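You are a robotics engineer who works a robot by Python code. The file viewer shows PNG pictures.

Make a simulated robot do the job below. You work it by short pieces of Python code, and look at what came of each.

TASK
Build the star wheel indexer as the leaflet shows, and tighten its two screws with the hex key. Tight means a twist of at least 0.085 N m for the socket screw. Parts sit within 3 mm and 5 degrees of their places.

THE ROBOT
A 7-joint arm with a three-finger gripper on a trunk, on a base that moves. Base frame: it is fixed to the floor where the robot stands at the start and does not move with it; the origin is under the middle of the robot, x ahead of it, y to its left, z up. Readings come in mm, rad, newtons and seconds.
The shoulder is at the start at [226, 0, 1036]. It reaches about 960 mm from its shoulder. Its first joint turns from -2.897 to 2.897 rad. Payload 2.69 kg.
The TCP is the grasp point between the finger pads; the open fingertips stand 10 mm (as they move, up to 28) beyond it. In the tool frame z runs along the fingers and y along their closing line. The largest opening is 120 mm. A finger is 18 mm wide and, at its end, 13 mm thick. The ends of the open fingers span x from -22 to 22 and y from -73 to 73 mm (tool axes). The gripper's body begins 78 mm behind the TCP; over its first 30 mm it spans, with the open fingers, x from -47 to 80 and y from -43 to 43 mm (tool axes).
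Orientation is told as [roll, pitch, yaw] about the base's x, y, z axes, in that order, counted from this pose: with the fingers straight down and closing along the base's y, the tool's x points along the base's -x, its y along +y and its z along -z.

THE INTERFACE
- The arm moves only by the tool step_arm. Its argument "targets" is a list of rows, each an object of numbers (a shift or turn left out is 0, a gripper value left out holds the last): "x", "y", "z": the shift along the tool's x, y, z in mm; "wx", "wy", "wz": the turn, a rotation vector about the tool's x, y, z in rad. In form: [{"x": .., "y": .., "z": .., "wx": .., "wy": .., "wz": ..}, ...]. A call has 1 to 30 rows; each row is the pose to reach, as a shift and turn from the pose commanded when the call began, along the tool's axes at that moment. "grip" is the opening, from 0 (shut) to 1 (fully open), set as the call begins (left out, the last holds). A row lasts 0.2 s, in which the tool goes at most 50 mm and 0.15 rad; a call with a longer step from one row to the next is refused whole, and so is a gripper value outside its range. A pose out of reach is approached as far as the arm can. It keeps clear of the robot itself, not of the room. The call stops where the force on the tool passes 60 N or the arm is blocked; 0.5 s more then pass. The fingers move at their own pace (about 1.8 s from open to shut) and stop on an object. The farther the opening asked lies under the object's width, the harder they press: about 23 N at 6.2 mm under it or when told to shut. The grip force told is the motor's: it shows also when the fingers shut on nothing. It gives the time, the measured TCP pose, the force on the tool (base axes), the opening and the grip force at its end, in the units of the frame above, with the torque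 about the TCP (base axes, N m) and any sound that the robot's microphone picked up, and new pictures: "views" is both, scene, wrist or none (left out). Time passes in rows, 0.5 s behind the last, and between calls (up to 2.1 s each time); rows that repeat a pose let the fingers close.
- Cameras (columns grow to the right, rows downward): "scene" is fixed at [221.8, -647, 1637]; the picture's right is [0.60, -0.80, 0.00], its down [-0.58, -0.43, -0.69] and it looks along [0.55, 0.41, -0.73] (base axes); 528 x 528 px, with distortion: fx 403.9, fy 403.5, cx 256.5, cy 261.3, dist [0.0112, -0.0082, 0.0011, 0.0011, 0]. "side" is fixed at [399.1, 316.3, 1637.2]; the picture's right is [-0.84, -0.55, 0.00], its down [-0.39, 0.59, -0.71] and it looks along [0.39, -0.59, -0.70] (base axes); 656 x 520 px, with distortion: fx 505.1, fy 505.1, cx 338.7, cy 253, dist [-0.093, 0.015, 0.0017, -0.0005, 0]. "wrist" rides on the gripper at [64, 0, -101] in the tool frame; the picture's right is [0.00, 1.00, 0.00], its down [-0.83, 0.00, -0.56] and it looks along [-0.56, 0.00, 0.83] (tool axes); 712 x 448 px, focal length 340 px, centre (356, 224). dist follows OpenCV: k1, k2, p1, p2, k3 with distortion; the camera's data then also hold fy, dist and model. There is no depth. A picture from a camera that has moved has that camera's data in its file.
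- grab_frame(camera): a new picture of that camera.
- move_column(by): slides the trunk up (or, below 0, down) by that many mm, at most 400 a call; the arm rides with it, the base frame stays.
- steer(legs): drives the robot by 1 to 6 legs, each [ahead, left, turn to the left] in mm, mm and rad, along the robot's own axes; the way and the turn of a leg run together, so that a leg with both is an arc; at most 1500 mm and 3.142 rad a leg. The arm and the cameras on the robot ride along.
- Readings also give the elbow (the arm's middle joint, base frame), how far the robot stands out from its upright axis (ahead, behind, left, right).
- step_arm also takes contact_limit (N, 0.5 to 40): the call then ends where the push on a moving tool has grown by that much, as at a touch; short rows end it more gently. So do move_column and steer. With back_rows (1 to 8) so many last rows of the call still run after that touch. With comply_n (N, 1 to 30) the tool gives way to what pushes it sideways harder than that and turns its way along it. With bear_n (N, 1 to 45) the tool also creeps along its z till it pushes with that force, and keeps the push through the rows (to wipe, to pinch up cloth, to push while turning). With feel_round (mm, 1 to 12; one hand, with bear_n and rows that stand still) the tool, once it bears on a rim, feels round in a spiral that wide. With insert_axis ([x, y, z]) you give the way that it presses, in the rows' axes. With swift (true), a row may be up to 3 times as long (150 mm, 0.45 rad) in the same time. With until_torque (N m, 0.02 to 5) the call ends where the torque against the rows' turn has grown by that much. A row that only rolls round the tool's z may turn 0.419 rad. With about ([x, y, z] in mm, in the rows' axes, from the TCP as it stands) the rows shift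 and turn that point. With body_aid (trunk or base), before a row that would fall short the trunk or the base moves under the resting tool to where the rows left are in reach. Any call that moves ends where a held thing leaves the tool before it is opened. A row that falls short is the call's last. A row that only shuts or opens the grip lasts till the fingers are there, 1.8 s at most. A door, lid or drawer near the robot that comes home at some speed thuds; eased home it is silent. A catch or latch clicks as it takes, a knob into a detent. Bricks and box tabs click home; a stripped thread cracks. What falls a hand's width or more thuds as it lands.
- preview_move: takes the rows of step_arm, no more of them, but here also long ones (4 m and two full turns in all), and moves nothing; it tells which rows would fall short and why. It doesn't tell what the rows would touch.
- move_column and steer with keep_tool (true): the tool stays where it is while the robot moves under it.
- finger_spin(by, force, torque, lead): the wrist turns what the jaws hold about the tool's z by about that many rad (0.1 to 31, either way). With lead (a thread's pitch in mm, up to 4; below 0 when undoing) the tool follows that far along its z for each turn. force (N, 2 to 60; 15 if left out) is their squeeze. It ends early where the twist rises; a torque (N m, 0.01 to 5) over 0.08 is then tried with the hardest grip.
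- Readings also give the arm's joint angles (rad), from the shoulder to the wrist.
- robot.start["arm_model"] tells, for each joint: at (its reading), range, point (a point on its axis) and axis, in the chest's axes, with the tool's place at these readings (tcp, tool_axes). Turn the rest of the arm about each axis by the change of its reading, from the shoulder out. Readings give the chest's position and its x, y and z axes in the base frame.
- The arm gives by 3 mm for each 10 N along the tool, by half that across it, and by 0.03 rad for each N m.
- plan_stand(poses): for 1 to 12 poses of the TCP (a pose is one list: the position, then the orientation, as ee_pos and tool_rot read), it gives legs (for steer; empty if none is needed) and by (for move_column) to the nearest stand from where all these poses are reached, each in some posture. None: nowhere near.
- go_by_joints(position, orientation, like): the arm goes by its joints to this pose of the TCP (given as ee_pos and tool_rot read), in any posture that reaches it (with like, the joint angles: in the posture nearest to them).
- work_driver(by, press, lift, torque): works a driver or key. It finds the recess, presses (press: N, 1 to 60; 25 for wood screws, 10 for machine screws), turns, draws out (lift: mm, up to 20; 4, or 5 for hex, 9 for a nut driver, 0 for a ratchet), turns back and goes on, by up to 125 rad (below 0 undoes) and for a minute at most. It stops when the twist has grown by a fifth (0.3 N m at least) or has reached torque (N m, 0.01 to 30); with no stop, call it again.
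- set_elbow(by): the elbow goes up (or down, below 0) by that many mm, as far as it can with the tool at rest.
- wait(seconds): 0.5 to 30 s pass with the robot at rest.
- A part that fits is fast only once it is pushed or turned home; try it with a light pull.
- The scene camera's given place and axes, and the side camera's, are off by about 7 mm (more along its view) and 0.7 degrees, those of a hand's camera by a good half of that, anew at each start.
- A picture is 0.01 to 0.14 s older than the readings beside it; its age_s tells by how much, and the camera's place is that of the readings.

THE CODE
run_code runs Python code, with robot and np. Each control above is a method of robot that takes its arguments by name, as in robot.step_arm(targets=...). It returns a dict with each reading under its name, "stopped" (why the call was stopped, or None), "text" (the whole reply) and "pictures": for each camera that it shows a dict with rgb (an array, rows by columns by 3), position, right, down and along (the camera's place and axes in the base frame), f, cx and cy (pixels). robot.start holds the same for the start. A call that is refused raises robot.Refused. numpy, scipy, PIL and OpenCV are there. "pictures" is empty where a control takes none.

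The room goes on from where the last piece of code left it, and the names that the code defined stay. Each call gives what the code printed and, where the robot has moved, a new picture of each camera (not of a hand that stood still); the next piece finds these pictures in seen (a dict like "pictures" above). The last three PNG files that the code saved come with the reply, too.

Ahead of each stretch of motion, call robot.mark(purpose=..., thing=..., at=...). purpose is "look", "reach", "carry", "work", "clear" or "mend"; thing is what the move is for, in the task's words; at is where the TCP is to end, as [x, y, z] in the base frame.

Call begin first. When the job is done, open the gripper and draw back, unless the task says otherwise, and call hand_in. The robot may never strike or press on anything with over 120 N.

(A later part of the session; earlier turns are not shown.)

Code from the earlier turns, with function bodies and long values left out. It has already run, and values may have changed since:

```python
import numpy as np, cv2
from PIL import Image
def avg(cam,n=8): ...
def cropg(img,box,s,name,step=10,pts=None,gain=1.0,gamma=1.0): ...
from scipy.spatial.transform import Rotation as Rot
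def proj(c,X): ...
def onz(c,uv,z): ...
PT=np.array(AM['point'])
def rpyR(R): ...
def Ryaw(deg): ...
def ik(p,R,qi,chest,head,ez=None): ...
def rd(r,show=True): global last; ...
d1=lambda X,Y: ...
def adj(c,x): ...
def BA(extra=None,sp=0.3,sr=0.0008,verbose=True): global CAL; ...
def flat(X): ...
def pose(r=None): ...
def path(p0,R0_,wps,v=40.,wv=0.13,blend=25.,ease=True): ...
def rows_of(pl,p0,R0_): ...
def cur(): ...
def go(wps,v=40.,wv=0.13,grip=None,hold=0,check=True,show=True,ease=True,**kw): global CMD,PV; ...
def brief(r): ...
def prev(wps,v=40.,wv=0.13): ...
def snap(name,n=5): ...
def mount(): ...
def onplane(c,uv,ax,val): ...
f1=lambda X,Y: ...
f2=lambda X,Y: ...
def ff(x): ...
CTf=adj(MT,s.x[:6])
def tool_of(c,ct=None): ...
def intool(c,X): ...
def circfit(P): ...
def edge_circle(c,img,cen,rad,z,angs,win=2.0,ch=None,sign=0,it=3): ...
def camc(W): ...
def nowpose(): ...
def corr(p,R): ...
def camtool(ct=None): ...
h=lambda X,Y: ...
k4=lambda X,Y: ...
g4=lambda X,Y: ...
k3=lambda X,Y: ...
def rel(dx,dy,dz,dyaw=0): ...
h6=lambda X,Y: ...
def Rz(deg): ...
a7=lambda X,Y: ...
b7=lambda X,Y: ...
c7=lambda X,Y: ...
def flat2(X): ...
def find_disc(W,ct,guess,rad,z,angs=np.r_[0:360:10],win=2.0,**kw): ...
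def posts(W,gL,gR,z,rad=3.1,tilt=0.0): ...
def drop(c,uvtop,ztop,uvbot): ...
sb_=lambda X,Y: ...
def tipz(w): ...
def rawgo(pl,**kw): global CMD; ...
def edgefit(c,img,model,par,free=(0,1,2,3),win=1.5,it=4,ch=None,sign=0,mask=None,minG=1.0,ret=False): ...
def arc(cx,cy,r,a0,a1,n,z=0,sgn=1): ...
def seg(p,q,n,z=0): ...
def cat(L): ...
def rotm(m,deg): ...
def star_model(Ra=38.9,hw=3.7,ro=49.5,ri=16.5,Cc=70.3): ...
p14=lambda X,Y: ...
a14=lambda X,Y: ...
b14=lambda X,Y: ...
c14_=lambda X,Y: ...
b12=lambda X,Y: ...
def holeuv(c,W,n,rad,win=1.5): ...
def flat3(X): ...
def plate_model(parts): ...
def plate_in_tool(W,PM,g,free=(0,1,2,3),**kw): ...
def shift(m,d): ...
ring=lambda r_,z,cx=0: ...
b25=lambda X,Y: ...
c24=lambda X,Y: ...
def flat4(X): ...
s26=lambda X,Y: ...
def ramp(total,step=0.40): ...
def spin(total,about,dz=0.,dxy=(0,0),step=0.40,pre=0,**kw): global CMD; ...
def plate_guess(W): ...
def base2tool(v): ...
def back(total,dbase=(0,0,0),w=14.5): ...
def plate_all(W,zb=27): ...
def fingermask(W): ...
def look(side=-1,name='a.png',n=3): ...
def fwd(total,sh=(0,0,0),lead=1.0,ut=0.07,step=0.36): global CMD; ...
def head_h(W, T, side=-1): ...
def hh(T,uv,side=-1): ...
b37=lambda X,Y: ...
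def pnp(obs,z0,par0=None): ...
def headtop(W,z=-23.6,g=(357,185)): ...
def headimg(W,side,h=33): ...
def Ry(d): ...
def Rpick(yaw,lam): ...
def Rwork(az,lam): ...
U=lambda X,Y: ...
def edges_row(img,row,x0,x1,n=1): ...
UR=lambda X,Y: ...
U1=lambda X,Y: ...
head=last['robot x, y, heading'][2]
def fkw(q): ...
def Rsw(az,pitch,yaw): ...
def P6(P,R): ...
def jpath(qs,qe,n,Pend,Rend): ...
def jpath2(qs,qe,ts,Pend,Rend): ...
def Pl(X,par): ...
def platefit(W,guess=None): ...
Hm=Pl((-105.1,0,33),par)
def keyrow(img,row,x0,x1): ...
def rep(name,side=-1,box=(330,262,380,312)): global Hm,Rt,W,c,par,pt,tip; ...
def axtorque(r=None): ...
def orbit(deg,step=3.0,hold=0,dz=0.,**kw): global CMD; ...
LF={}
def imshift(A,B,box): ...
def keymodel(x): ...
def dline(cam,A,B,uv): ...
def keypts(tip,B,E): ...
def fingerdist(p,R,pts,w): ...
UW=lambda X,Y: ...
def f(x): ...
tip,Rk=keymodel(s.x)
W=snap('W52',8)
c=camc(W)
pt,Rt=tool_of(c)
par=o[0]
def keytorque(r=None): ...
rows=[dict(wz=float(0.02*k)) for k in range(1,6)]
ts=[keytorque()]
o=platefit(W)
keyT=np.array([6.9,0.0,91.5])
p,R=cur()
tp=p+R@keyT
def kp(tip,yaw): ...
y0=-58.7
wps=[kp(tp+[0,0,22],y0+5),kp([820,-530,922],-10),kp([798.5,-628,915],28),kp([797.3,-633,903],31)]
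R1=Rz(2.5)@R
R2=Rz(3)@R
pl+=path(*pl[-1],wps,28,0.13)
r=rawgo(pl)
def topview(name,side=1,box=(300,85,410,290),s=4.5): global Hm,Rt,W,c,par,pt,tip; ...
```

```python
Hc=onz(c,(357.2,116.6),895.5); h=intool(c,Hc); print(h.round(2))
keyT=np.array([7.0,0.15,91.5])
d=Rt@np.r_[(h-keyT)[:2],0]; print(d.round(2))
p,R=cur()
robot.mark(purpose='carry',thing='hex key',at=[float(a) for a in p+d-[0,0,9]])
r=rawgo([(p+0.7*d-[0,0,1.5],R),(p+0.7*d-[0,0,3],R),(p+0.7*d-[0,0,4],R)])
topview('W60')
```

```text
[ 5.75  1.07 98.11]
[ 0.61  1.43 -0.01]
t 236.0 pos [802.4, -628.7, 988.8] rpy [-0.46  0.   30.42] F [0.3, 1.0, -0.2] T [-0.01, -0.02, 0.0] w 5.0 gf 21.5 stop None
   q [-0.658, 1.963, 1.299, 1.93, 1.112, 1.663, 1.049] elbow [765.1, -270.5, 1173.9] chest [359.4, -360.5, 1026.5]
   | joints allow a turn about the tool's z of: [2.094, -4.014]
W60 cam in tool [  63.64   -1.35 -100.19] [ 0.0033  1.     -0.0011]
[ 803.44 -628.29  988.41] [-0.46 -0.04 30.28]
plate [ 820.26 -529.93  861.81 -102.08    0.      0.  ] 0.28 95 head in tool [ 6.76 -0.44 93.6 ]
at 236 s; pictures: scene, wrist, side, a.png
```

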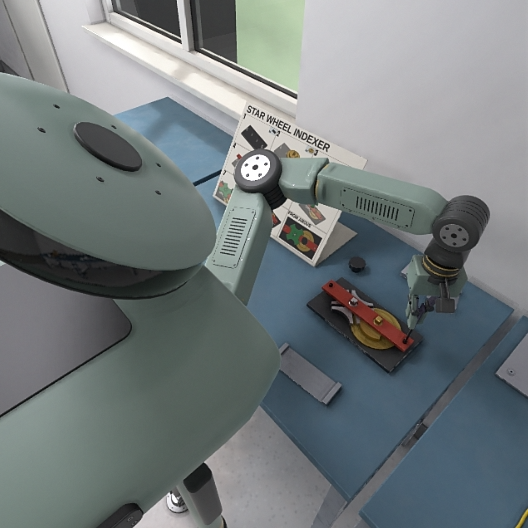

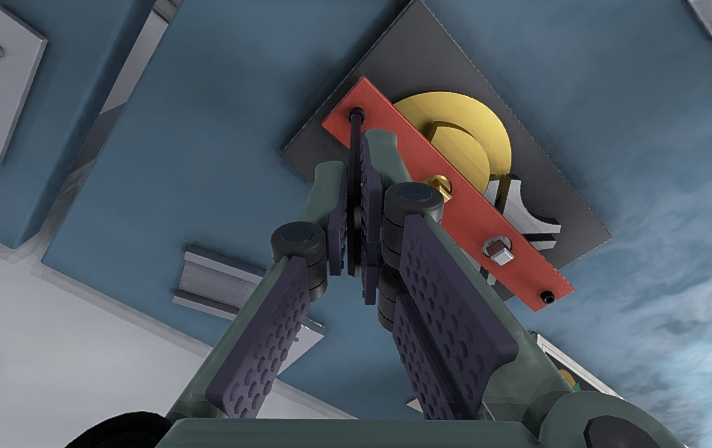

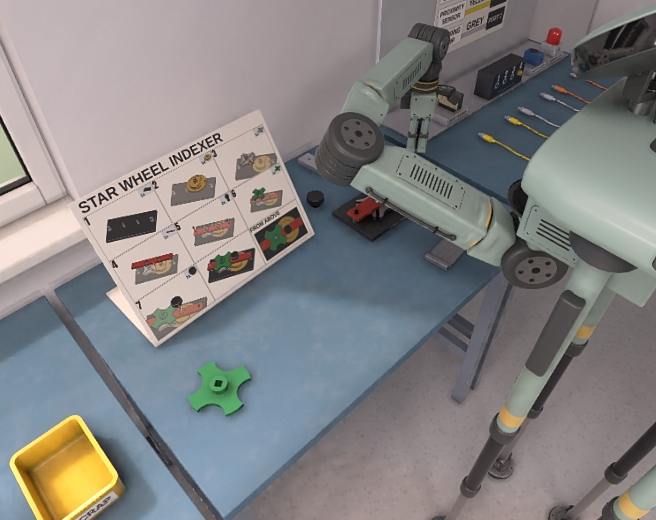

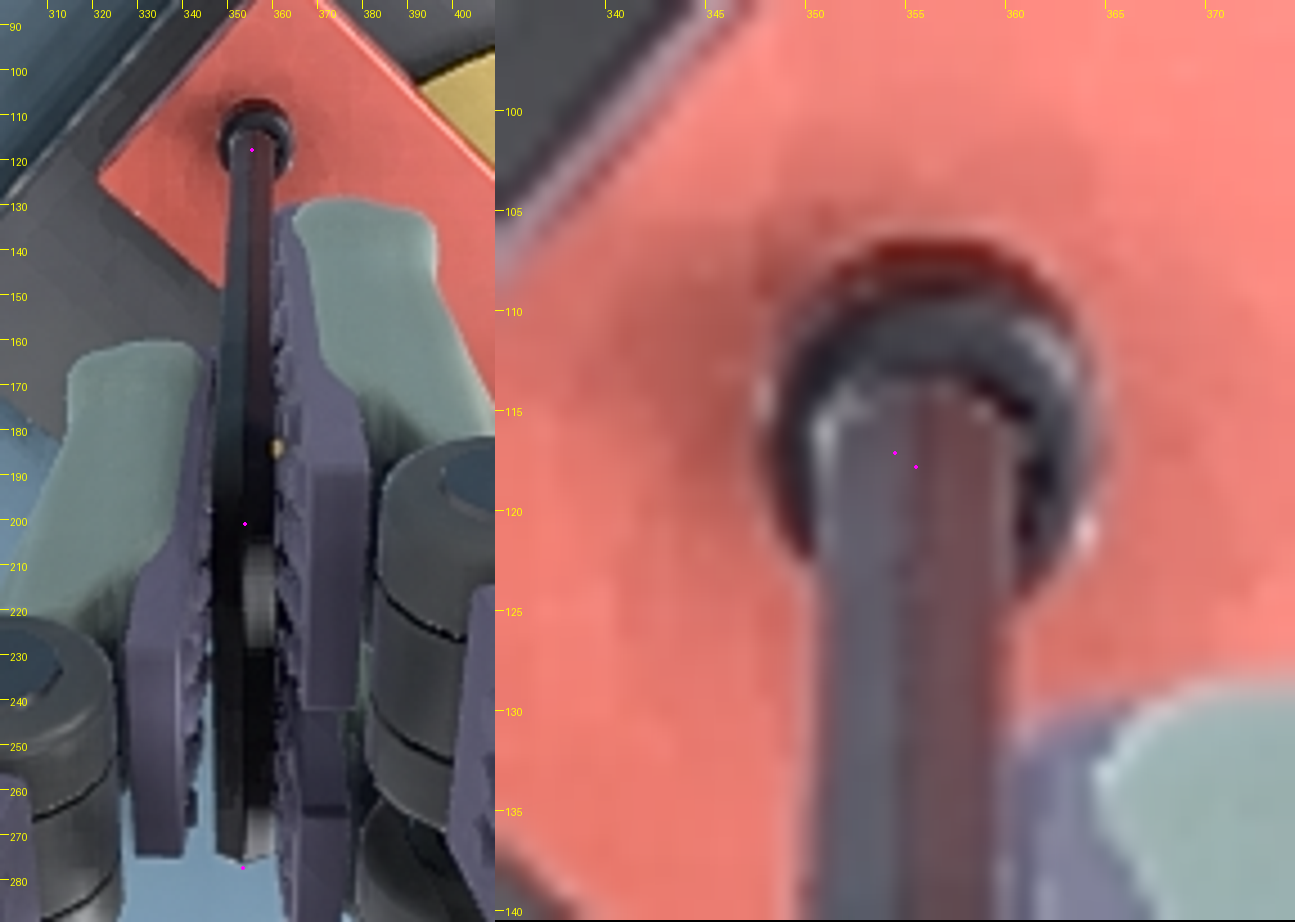

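```python
p,R=cur()
robot.mark(purpose='work',thing='right screw',at=[float(a) for a in p-[0,0,5]])
r=rawgo([(p-np.array([0,0,1.2*k]),R) for k in range(1,9)],contact_limit=5)
topview('W61')
```

```text
t 237.8 pos [801.4, -626.9, 984.9] rpy [-0.46 -0.06 30.42] F [1.2, -0.3, 0.9] T [-0.04, -0.01, 0.03] w 5.0 gf 21.5 stop stopped in row 7: the force on the tool changed by as much as was asked; the commanded pose now lies on the row's line, as far along as the tool got
   q [-0.66, 1.958, 1.304, 1.941, 1.119, 1.656, 1.045] elbow [769.2, -268.6, 1167.9] chest [359.3, -360.4, 1026.5]
   | joints allow a turn about the tool's z of: [2.094, -4.014]
   | stopped in row 7: the force on the tool changed by as much as was asked; the commanded pose now lies on the row's line, as far along as the tool got
W61 cam in tool [ 62.8   -2.24 -99.25] [ 3.9e-03  1.0e+00 -6.0e-04]
[ 803.4 -627.   983.4] [-0.5   0.05 30.31]
plate [ 820.47 -529.58  861.27 -102.07    0.      0.  ] 0.26 93 head in tool [ 6.85 -1.37 89.15]
at 238 s; pictures: scene, wrist, side, a.png
```

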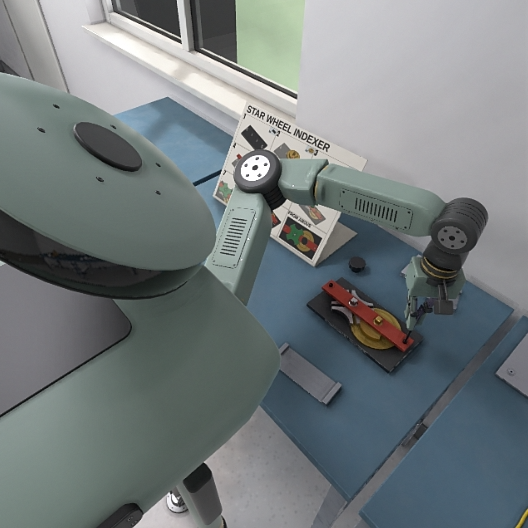

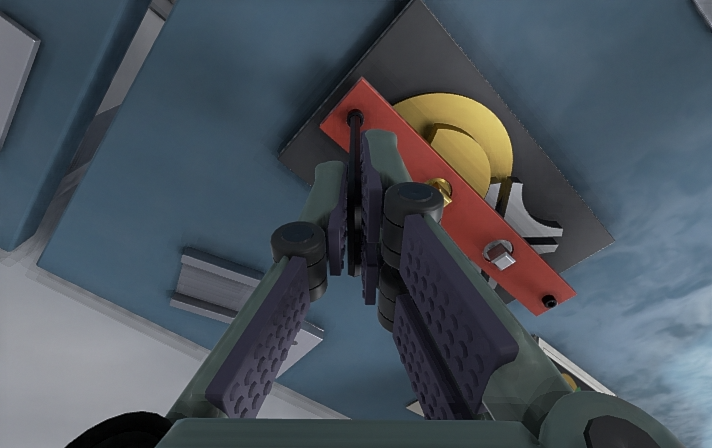

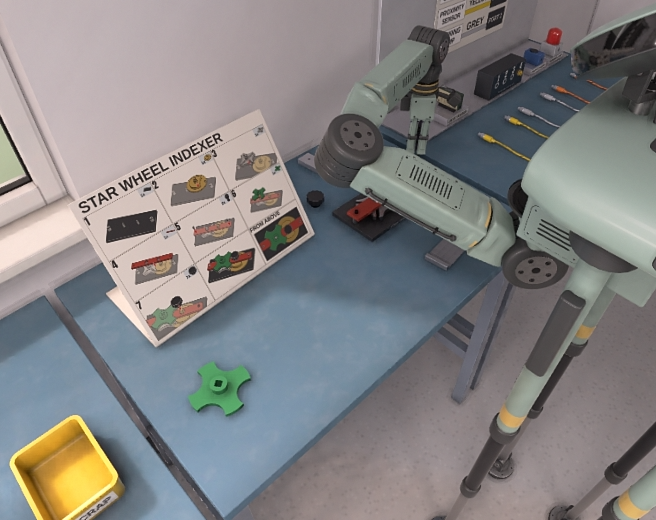

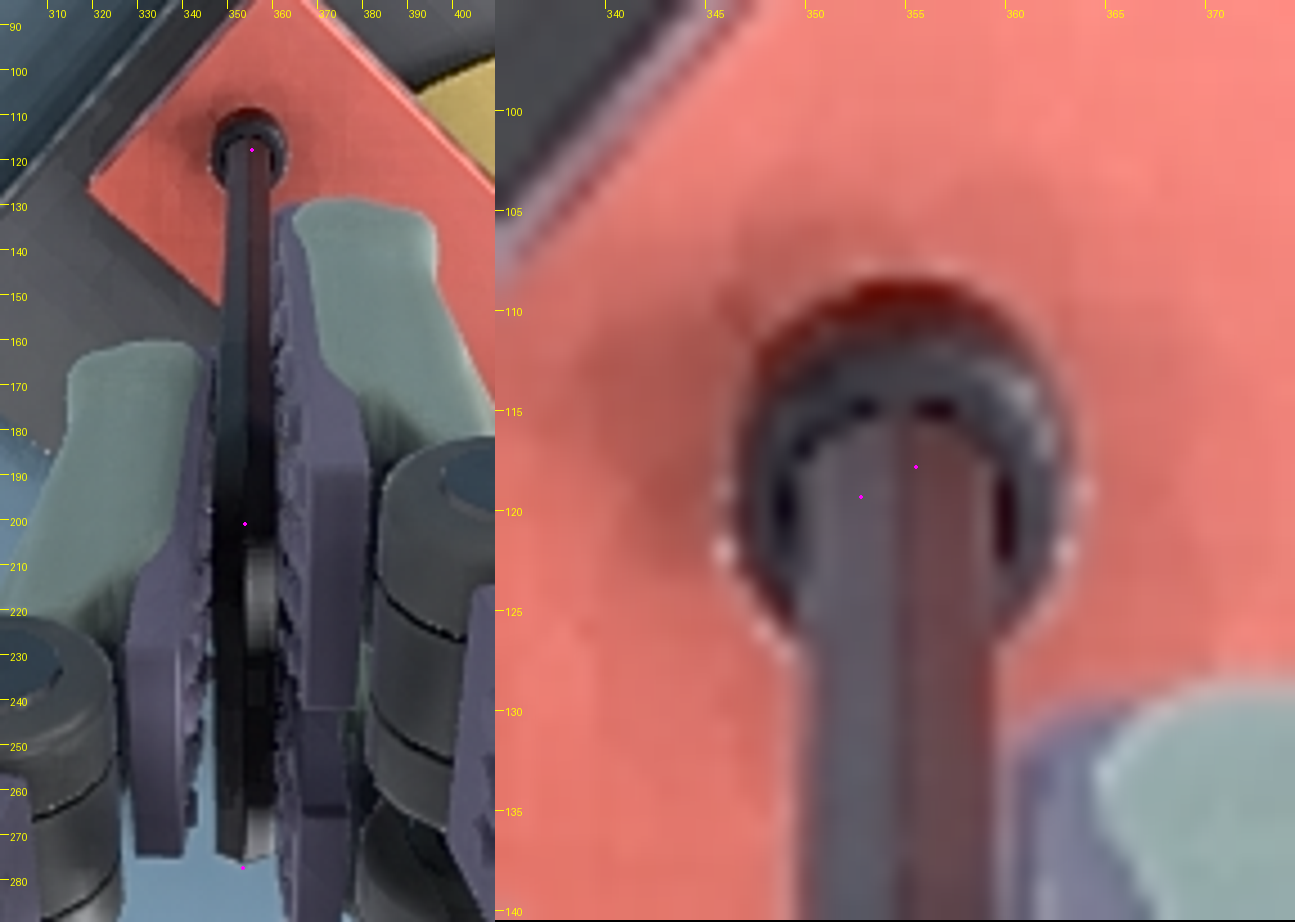

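```python
st=np.r_[0.05,[0.09]*7,0.07,0.06,[0.05]*6,[0.04]*4,[0.025]*3]; an=np.cumsum(st); print(an[-1],len(an))
rows=[dict(wz=float(a)) for a in an]
r=rd(robot.step_arm(targets=rows,about=[6.9,-0.1,91.5],bear_n=5,until_torque=0.2),False); CMD=None; brief(r); ts=[keytorque()]
for i in range(3):
    r=rd(robot.wait(seconds=0.5),False); ts.append(keytorque()); print(r['force'],r['ft_torque'])
print(np.round(ts,3),np.mean(ts))
topview('W62')
```

```text
1.3450000000000002 23
t 243.7 pos [802.1, -636.0, 984.0] rpy [ -0.17   0.   -46.07] F [0.6, 0.2, 4.0] T [0.02, 0.08, 0.15] w 5.0 gf 21.0 stop None
   q [-0.569, 1.778, 1.201, 1.916, 1.236, 1.834, 2.3] elbow [793.8, -290.7, 1113.3] chest [359.2, -360.3, 1026.6]
   | joints allow a turn about the tool's z of: [0.698, -5.411]
[1.4, -0.9, 5.1] [-0.02, 0.07, 0.05]
[0.1, -0.4, 4.3] [-0.02, 0.02, 0.11]
[-0.2, -0.5, 4.5] [-0.02, 0.09, 0.07]
[0.154 0.05  0.107 0.067] 0.09454068427097542
W62 cam in tool [  63.28   -1.33 -101.2 ] [1.2e-03 1.0e+00 8.0e-04]
[ 802.49 -637.31  984.45] [ -0.29   0.1  -46.39]
plate [ 820.46 -529.85  861.42 -102.22    0.      0.  ] 0.2 62 head in tool [ 6.23  0.63 90.04]
at 245 s; pictures: scene, wrist, side, a.png
```

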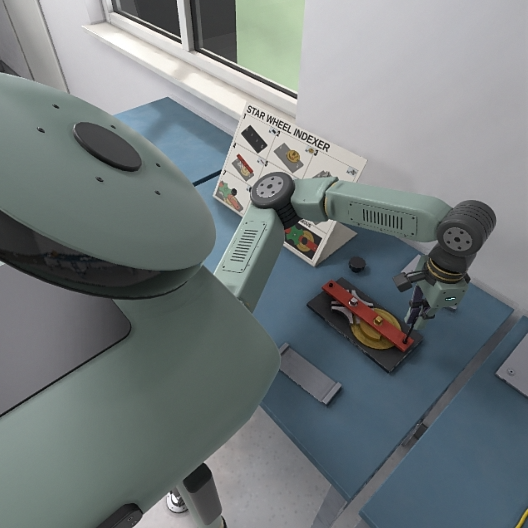

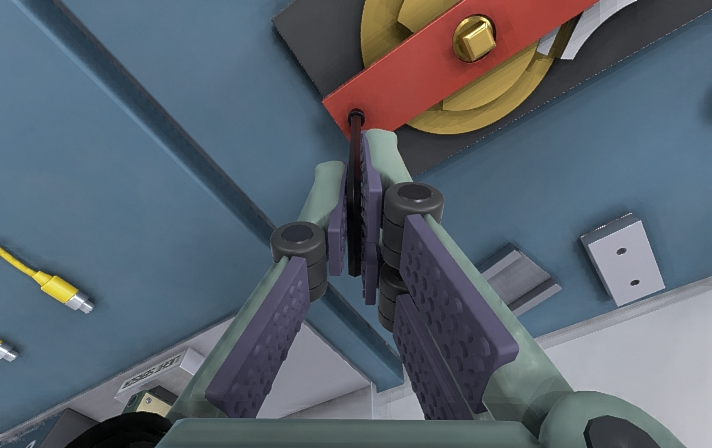

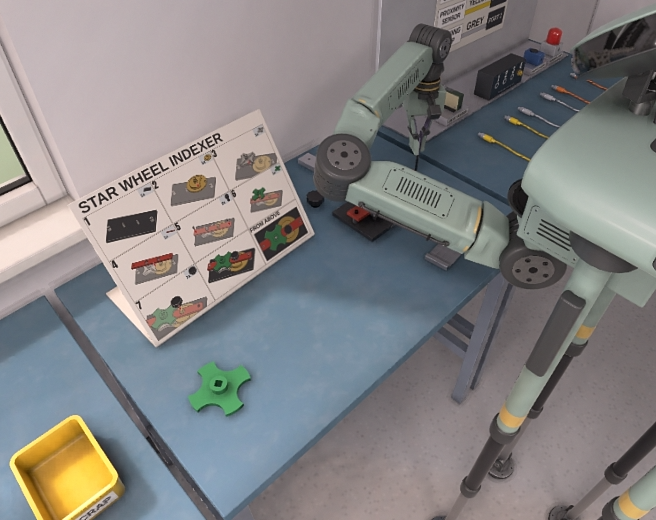

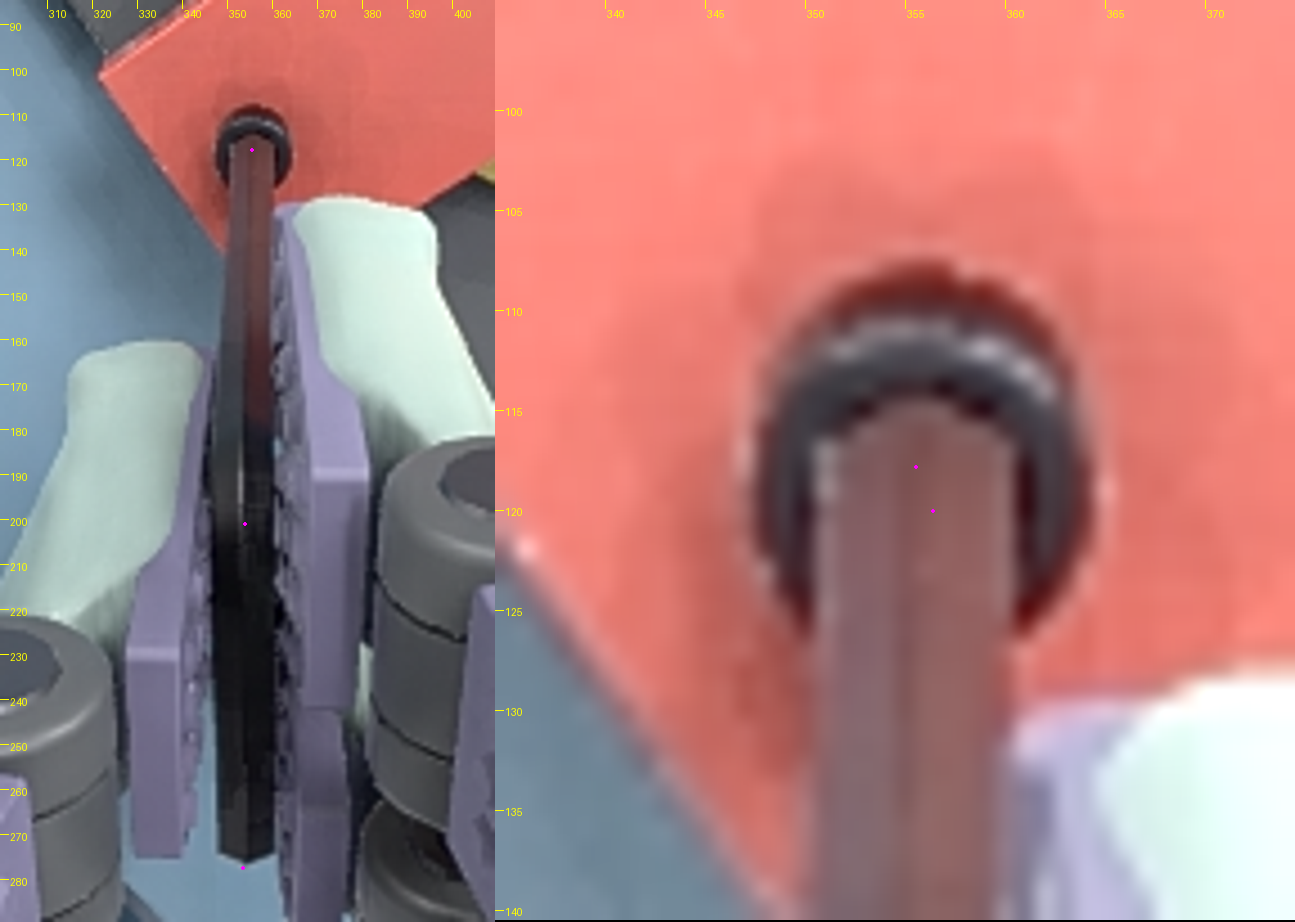

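```python
rows=[dict(wz=float(0.025*k)) for k in range(1,10)]
r=rd(robot.step_arm(targets=rows,about=[6.9,0,91.5],bear_n=5,until_torque=0.2),False); CMD=None; brief(r); ts=[keytorque()]
for i in range(4):
    r=rd(robot.wait(seconds=0.5),False); ts.append(keytorque()); print(r['force'],r['ft_torque'])
print(np.round(ts,3),np.mean(ts))
topview('W63')
```

```text
t 247.9 pos [801.9, -638.1, 984.9] rpy [ -0.34  -0.06 -59.01] F [-1.6, -2.1, 5.0] T [-0.06, 0.13, 0.15] w 5.0 gf 21.4 stop None
   q [-0.559, 1.752, 1.183, 1.918, 1.251, 1.857, 2.517] elbow [799.2, -293.5, 1106.6] chest [359.1, -360.4, 1026.6]
   | joints allow a turn about the tool's z of: [0.524, -5.585]
[-0.7, -2.1, 5.4] [0.01, 0.15, 0.16]
[-1.1, -0.8, 5.6] [-0.01, 0.17, 0.16]
[-0.1, -1.3, 4.5] [-0.03, 0.11, 0.16]
[-0.6, -1.2, 3.9] [-0.03, 0.1, 0.12]
[0.133 0.152 0.149 0.149 0.111] 0.13890532826776653
W63 cam in tool [  64.95   -0.55 -100.53] [3.8e-03 1.0e+00 6.0e-04]
[ 802.07 -637.35  984.67] [-5.000e-01 -1.000e-02 -5.925e+01]
plate [ 820.58 -528.85  862.31 -102.13    0.      0.  ] 0.24 53 head in tool [ 6.79  0.65 89.36]
at 250 s; pictures: scene, wrist, side, a.png
```

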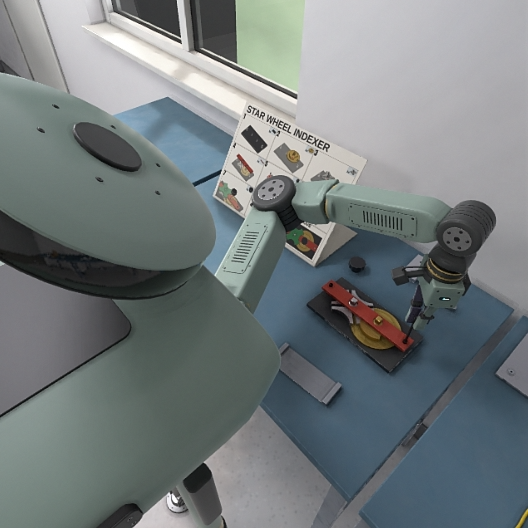

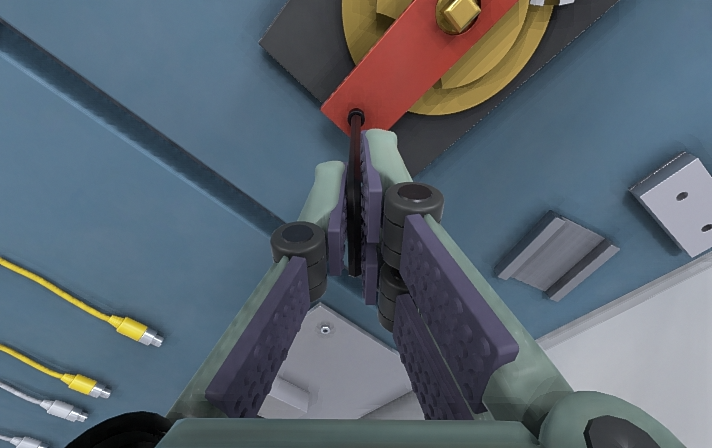

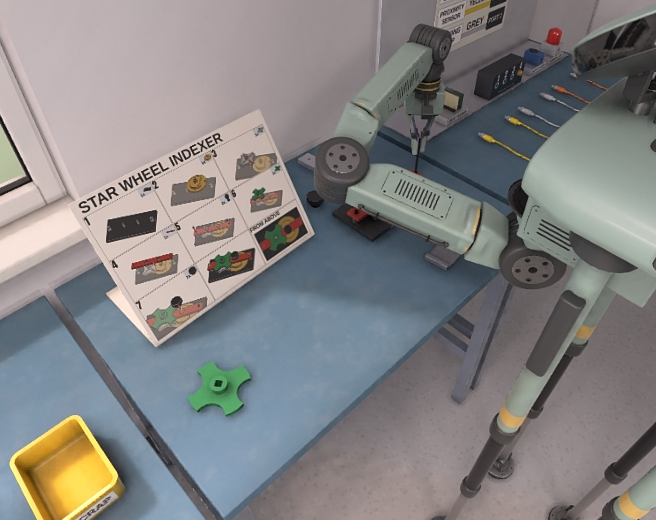

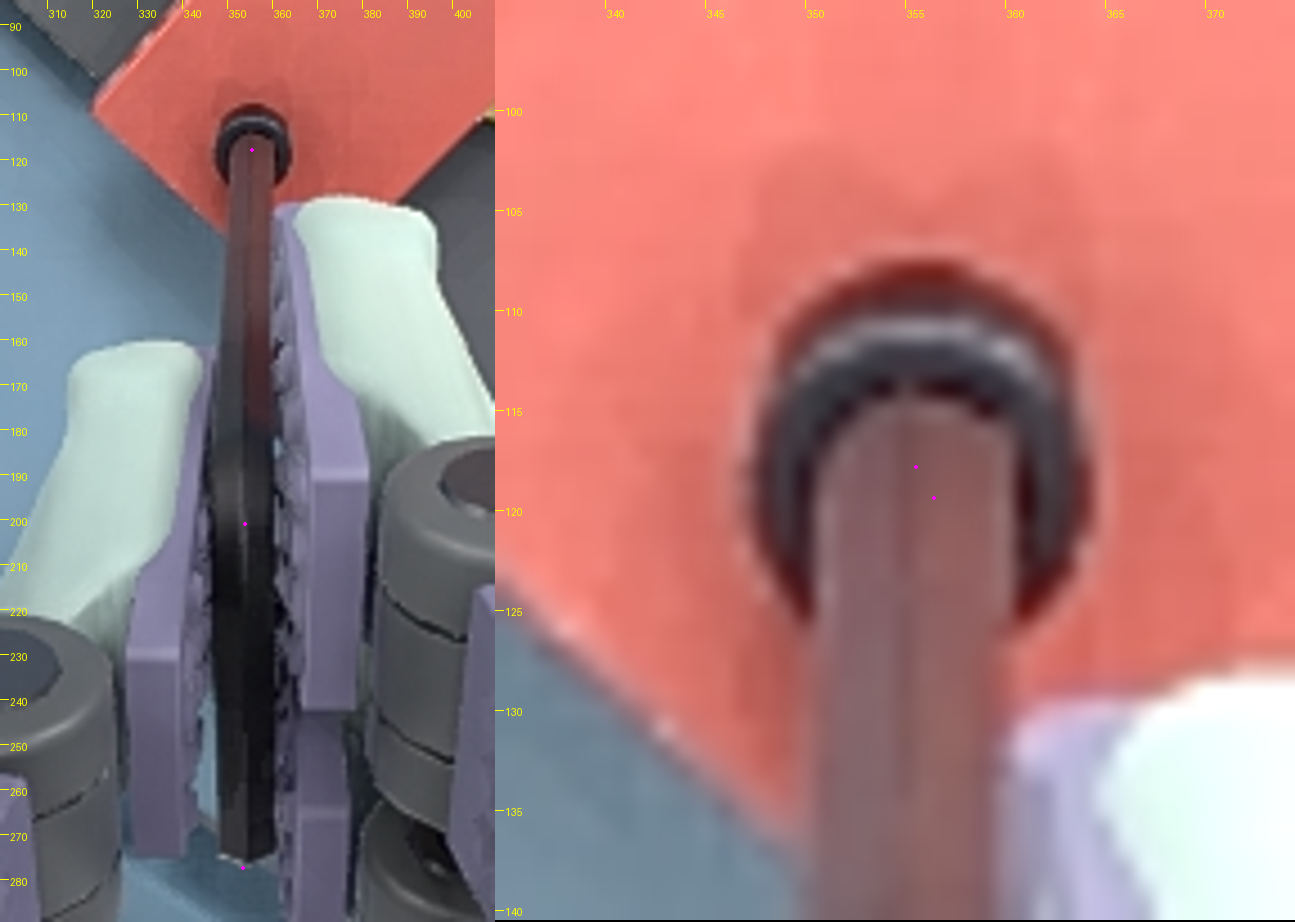

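```python
def segdist(A,B,Cc,Dd,n=60):
    P=np.linspace(A,B,n); Q=np.linspace(Cc,Dd,n); return np.linalg.norm(P[:,None]-Q[None],axis=2).min()
def leafdist(X):
    u=LF['TR']-LF['BR']; v=LF['BL']-LF['BR']; M=np.c_[u,v]; ab=np.clip(np.linalg.lstsq(M,(X-LF['BR']).T,rcond=None)[0],0,1)
    return np.linalg.norm((M@ab).T+LF['BR']-X,axis=1).min()
chest=np.array(last['chest position'])
SR2=np.array([797.5,-632.5,892.3]); tipT=np.array([-60.9,-0.3,34.4])
print(np.round(PT,0))
for az in (-135,-140,-145,-149):
  for back in (0,22):
    for ez in (1080,1120,1160):
        R=Rwork(az,10); P=SR2-R@tipT-R[:,2]*back
        q,e,el=ik(P,R,np.array([-0.8,1.84,1.9,1.6,-0.1,1.5,1.9]),chest,head,ez); _,_,pts=fkw(q)
        wc=P-235*R[:,2]
        print(az,back,ez,q.round(2),'forearm axis to leaflet',leafdist(np.linspace(pts[3],wc,40)).round(0),leafdist(np.linspace(pts[4],wc,40)).round(0))
print(pts.round(0),wc.round(0))
```

```text
[[100.   0. 100.]
 [100.   0.   0.]
 [100. 100.  40.]
 [127. 326. 156.]
 [219. 279. 218.]
 [389. 127. 306.]
 [389. 127. 236.]]
-135 0 1080 [-0.91  1.74  1.8   1.71 -0.02  1.35  1.78] forearm axis to leaflet 64.0 59.0
-135 0 1120 [-0.87  1.87  1.92  1.71 -0.16  1.36  1.91] forearm axis to leaflet 68.0 63.0
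-135 0 1160 [-0.81  1.99  2.06  1.71 -0.3   1.39  2.05] forearm axis to leaflet 72.0 68.0
-135 22 1080 [-0.91  1.74  1.79  1.65 -0.02  1.41  1.78] forearm axis to leaflet 48.0 43.0
-135 22 1120 [-0.88  1.87  1.92  1.65 -0.16  1.42  1.91] forearm axis to leaflet 51.0 47.0
-135 22 1160 [-0.81  1.99  2.07  1.65 -0.3   1.45  2.05] forearm axis to leaflet 55.0 51.0
-140 0 1080 [-0.84  1.74  1.81  1.64 -0.02  1.44  1.8 ] forearm axis to leaflet 66.0 58.0
-140 0 1120 [-0.8   1.87  1.94  1.64 -0.15  1.45  1.93] forearm axis to leaflet 71.0 64.0
-140 0 1160 [-0.74  1.99  2.09  1.64 -0.3   1.48  2.06] forearm axis to leaflet 77.0 71.0
-140 22 1080 [-0.84  1.74  1.81  1.58 -0.02  1.5   1.8 ] forearm axis to leaflet 51.0 44.0
-140 22 1120 [-0.8   1.87  1.95  1.58 -0.15  1.51  1.93] forearm axis to leaflet 55.0 49.0
-140 22 1160 [-0.74  1.99  2.11  1.58 -0.3   1.54  2.06] forearm axis to leaflet 61.0 56.0
-145 0 1080 [-0.78  1.75  1.82  1.57 -0.01  1.53  1.81] forearm axis to leaflet 69.0 60.0
-145 0 1120 [-0.74  1.87  1.96  1.57 -0.15  1.54  1.94] forearm axis to leaflet 76.0 68.0
-145 0 1160 [-0.67  2.    2.13  1.57 -0.29  1.57  2.08] forearm axis to leaflet 84.0 77.0
-145 22 1080 [-0.77  1.75  1.83  1.5  -0.01  1.59  1.82] forearm axis to leaflet 56.0 47.0
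-145 22 1120 [-0.73  1.87  1.98  1.5  -0.15  1.61  1.95] forearm axis to leaflet 62.0 54.0
-145 22 1160 [-0.66  2.    2.16  1.5  -0.3   1.64  2.09] forearm axis to leaflet 70.0 64.0
-149 0 1080 [-0.73  1.75  1.83  1.51 -0.01  1.61  1.83] forearm axis to leaflet 73.0 63.0
-149 0 1120 [-0.68  1.87  1.98  1.51 -0.14  1.62  1.96] forearm axis to leaflet 81.0 72.0
-149 0 1160 [-0.61  2.    2.16  1.51 -0.29  1.65  2.1 ] forearm axis to leaflet 91.0 84.0
-149 22 1080 [-0.72  1.75  1.84  1.44 -0.01  1.67  1.83] forearm axis to leaflet 61.0 51.0
-149 22 1120 [-0.67  1.87  2.    1.44 -0.15  1.68  1.97] forearm axis to leaflet 69.0 60.0
-149 22 1160 [-0.59  2.    2.2   1.44 -0.3   1.71  2.11] forearm axis to leaflet 78.0 72.0
[[ 457. -382. 1127.]
 [ 457. -382. 1027.]
 [ 548. -346. 1071.]
 [ 780. -284. 1157.]
 [ 880. -340. 1119.]
 [1035. -490. 1003.]
 [ 976. -525.  991.]] [1034. -490. 1003.]
at 250 s; pictures: none, as the robot has not moved
```

```python
keyT=np.array([7.0,0.15,91.5])
p,R=cur(); tp=pt+Rt@keyT; print((p+R@keyT).round(2),tp.round(2))
tp=(tp+p+R@keyT)/2
def kp(tip,yaw): R=Ryaw(yaw); return (np.array(tip,float)-R@keyT,R)
robot.mark(purpose='carry',thing='hex key',at=[float(a) for a in kp(tp,6)[0]])
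R1=Rz(2.5)@R; R2=Rz(4)@R
pl=[(tp+[0,0,0.8]-R1@keyT,R1),(tp+[0,0,3]-R2@keyT,R2),(tp+[0,0,6]-R2@keyT,R2)]
pl+=path(*pl[-1],[kp(tp+[0,0,8],-30),kp(tp+[0,0,6.5],2),kp(tp+[0,0,5.5],6)],28,0.14); pl.append(pl[-1]); print(len(pl))
r=rawgo(pl)
topview('W64')
```

```text
[ 797.98 -632.4   893.39] [ 797.94 -631.69  893.17]
14
t 252.9 pos [803.2, -630.3, 988.3] rpy [ 0.11 -0.69  5.79] F [-0.9, 0.1, 0.5] T [-0.03, 0.01, -0.01] w 5.0 gf 21.4 stop None
   q [-0.639, 1.946, 1.292, 1.929, 1.133, 1.686, 1.463] elbow [773.4, -274.0, 1165.8] chest [359.3, -360.3, 1026.0]
   | joints allow a turn about the tool's z of: [1.571, -4.538]
W64 cam in tool [ 64.47  -1.09 -99.78] [3.9e-03 1.0e+00 8.0e-04]
[ 803.52 -630.33  987.52] [ 0.   -0.75  5.67]
plate [ 820.8  -529.2   861.25 -102.03    0.      0.  ] 0.24 124 head in tool [ 5.99 -1.2  93.2 ]
at 253 s; pictures: scene, wrist, side, a.png
```

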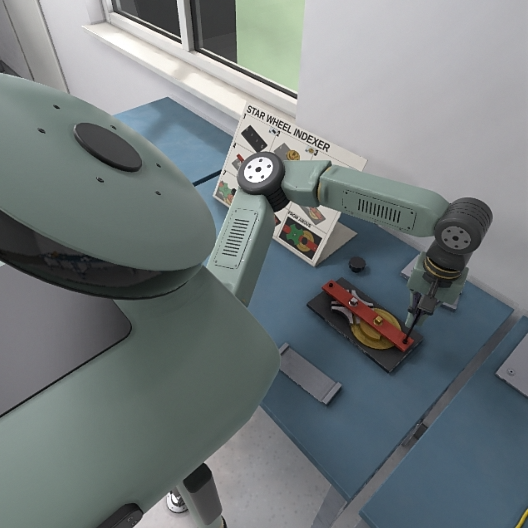

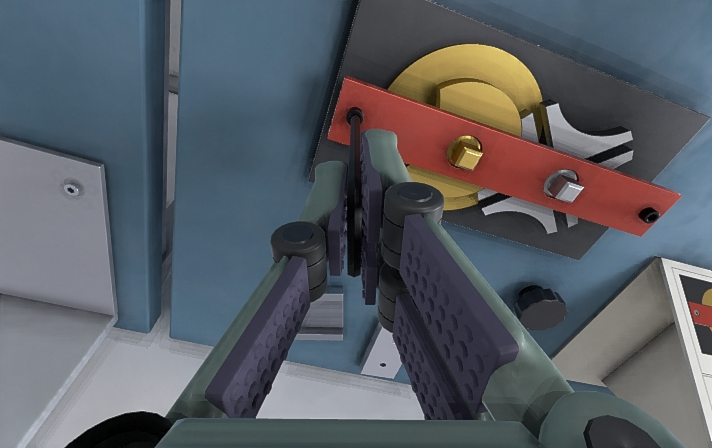

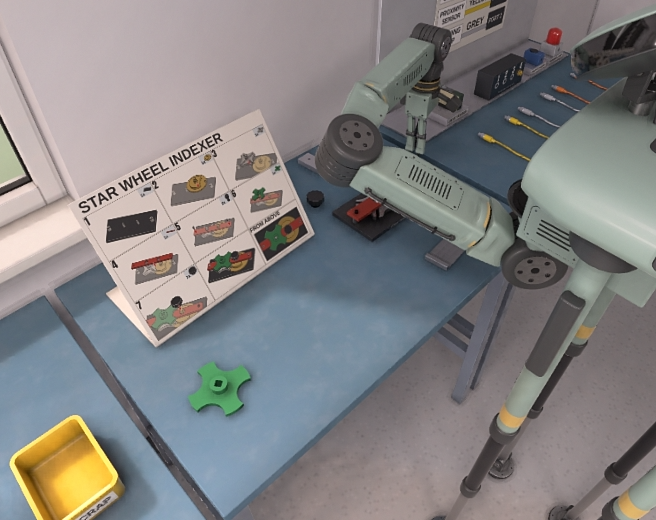

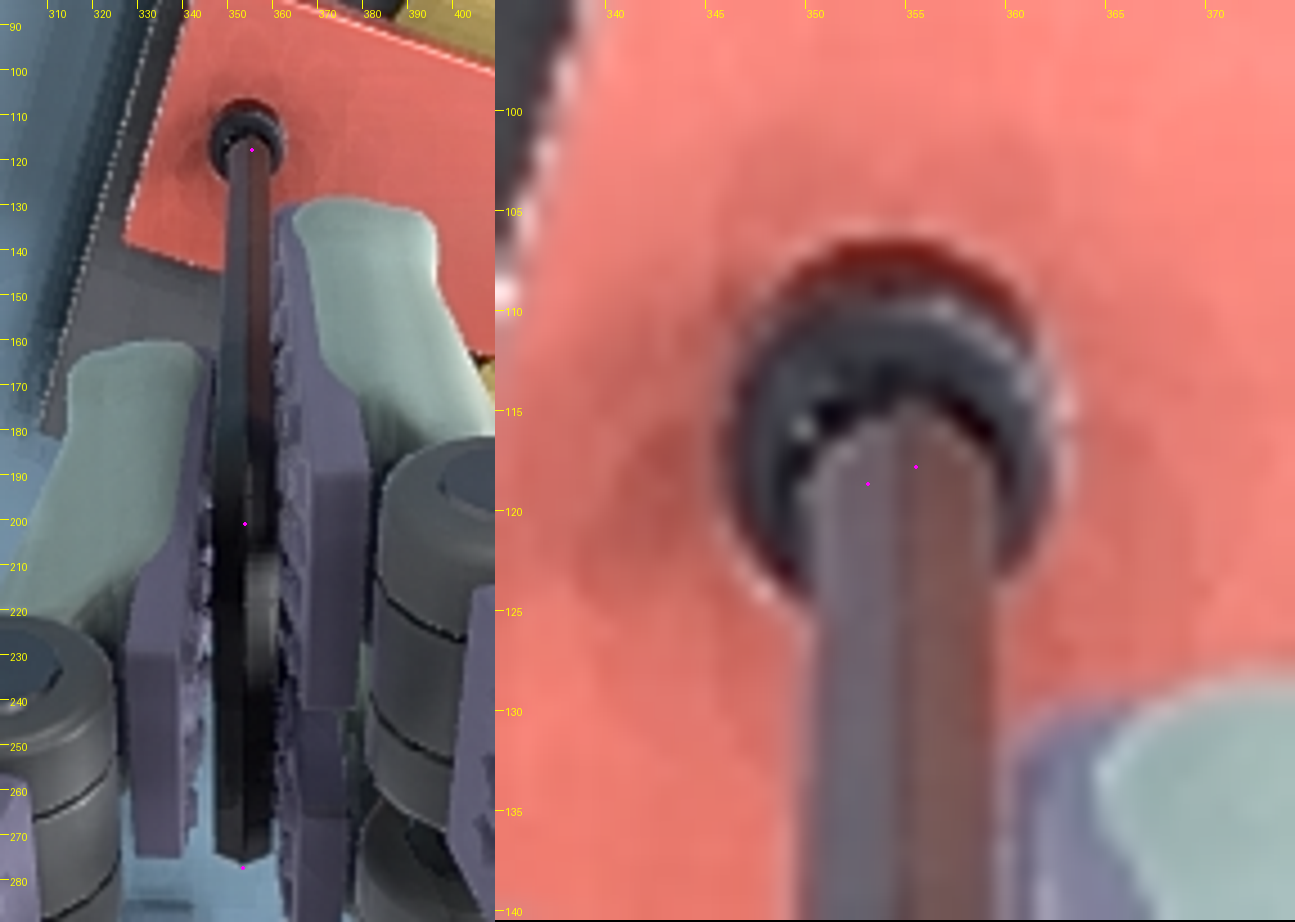

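```python
p,R=cur(); d=R@np.array([0.6,-0.3,0])
r=rawgo([(p+d-np.array([0,0,1.2*k]),R) for k in range(0,9)],contact_limit=5)
topview('W65')
```

```text
t 254.8 pos [802.4, -631.6, 983.4] rpy [ 0.29 -0.74  5.56] F [0.3, 0.4, -0.2] T [0.09, 0.0, 0.02] w 5.0 gf 21.6 stop stopped in row 7: the force on the tool changed by as much as was asked; the commanded pose now lies on the row's line, as far along as the tool got
   q [-0.635, 1.941, 1.297, 1.932, 1.138, 1.682, 1.459] elbow [772.7, -278.1, 1165.3] chest [359.3, -360.4, 1026.0]
   | joints allow a turn about the tool's z of: [1.571, -4.538]
   | stopped in row 7: the force on the tool changed by as much as was asked; the commanded pose now lies on the row's line, as far along as the tool got
W65 cam in tool [  64.13   -0.86 -101.05] [0.0056 1.     0.0023]
[ 802.83 -631.45  983.76] [ 0.09 -0.69  5.54]
plate [ 820.76 -529.11  861.12 -102.01    0.      0.  ] 0.27 122 head in tool [ 5.04 -0.21 89.58]
at 255 s; pictures: scene, wrist, side, a.png
```

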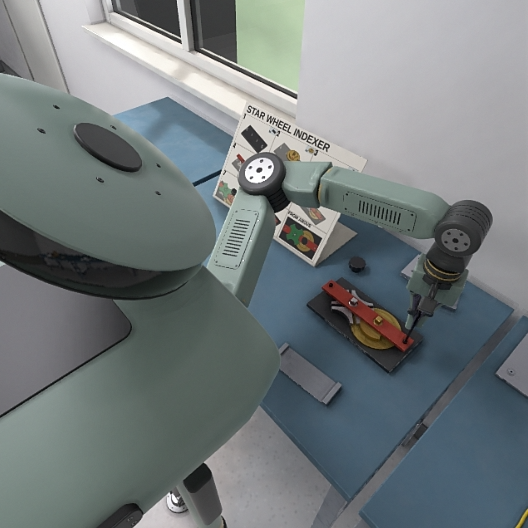

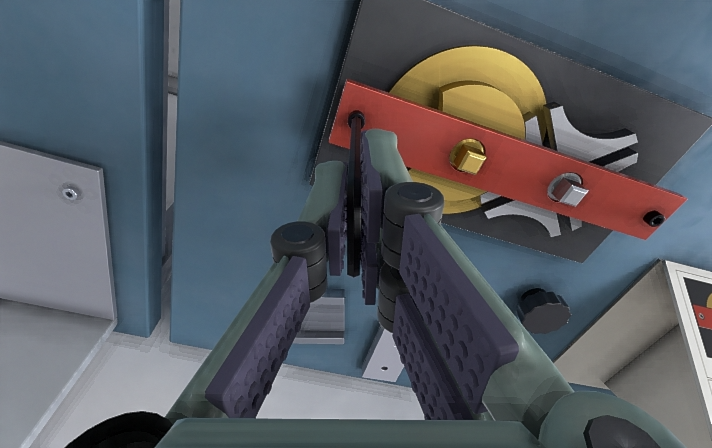

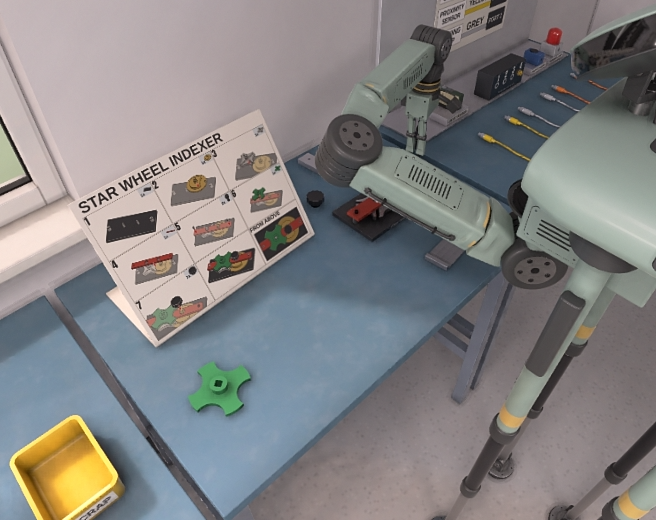

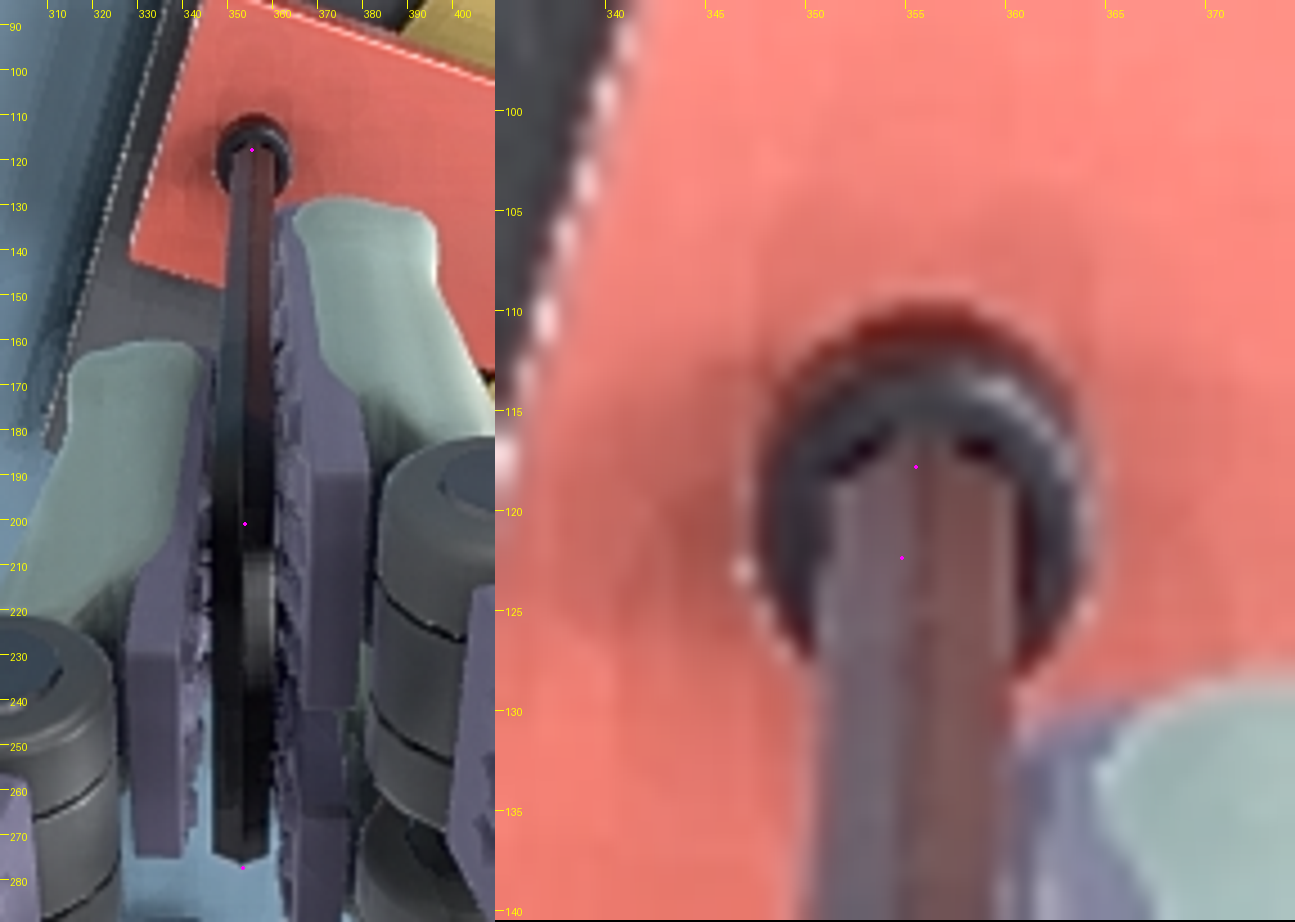

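```python
p,R=cur()
robot.mark(purpose='clear',thing='hex key',at=[float(a) for a in p+[6,0,46]])
w=Rot.from_matrix(R.T@Rpick(5,-3.2)).as_rotvec(); print(np.degrees(w))
rows=[dict(wx=float(w[0]*k),wy=float(w[1]*k),wz=float(w[2]*k)) for k in (0.2,0.5,0.8,1.0)]
r=rd(robot.step_arm(targets=rows,about=[6,0,91.5],bear_n=2.5),False); CMD=None; brief(r)
r=rd(robot.step_arm(targets=[dict(x=0.)]*2,grip=28/120),False); brief(r)
topview('W66')
S,_=avg('scene',8); cropg(S['f32'],(385,290,445,355),12,'b.png',step=5,gain=1.2,gamma=0.8)
```

```text
[0.27441334 3.94341124 0.56753358]
t 256.0 pos [807.2, -630.8, 983.7] rpy [-0.34  3.38  4.98] F [0.5, -0.2, 2.4] T [0.04, -0.02, -0.01] w 5.0 gf 21.8 stop None
   q [-0.634, 1.909, 1.3, 1.881, 1.105, 1.7, 1.51] elbow [778.7, -274.1, 1157.4] chest [359.1, -360.4, 1026.1]
   | joints allow a turn about the tool's z of: [1.571, -4.538]
t 257.0 pos [808.2, -630.2, 983.5] rpy [-0.29  3.38  5.04] F [0.3, 0.4, 0.1] T [0.02, 0.01, 0.02] w 28.0 gf 0.1 stop None
   q [-0.634, 1.908, 1.302, 1.883, 1.105, 1.7, 1.51] elbow [774.9, -272.4, 1151.2] chest [359.3, -360.4, 1026.0]
   | mean force: [0.22, -0.17, 0.79]
   | joints allow a turn about the tool's z of: [1.571, -4.538]
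W66 cam in tool [ 63.73  -1.93 -99.51] [ 2.7e-03  1.0e+00 -3.0e-04]
[ 809.1  -631.01  982.3 ] [-0.35  3.4   4.86]
plate [ 820.92 -529.64  861.03 -102.13    0.      0.  ] 0.25 109 head in tool [5.080e+00 4.000e-02 8.873e+01]
at 257 s; pictures: scene, wrist, side, a.png, b.png
```

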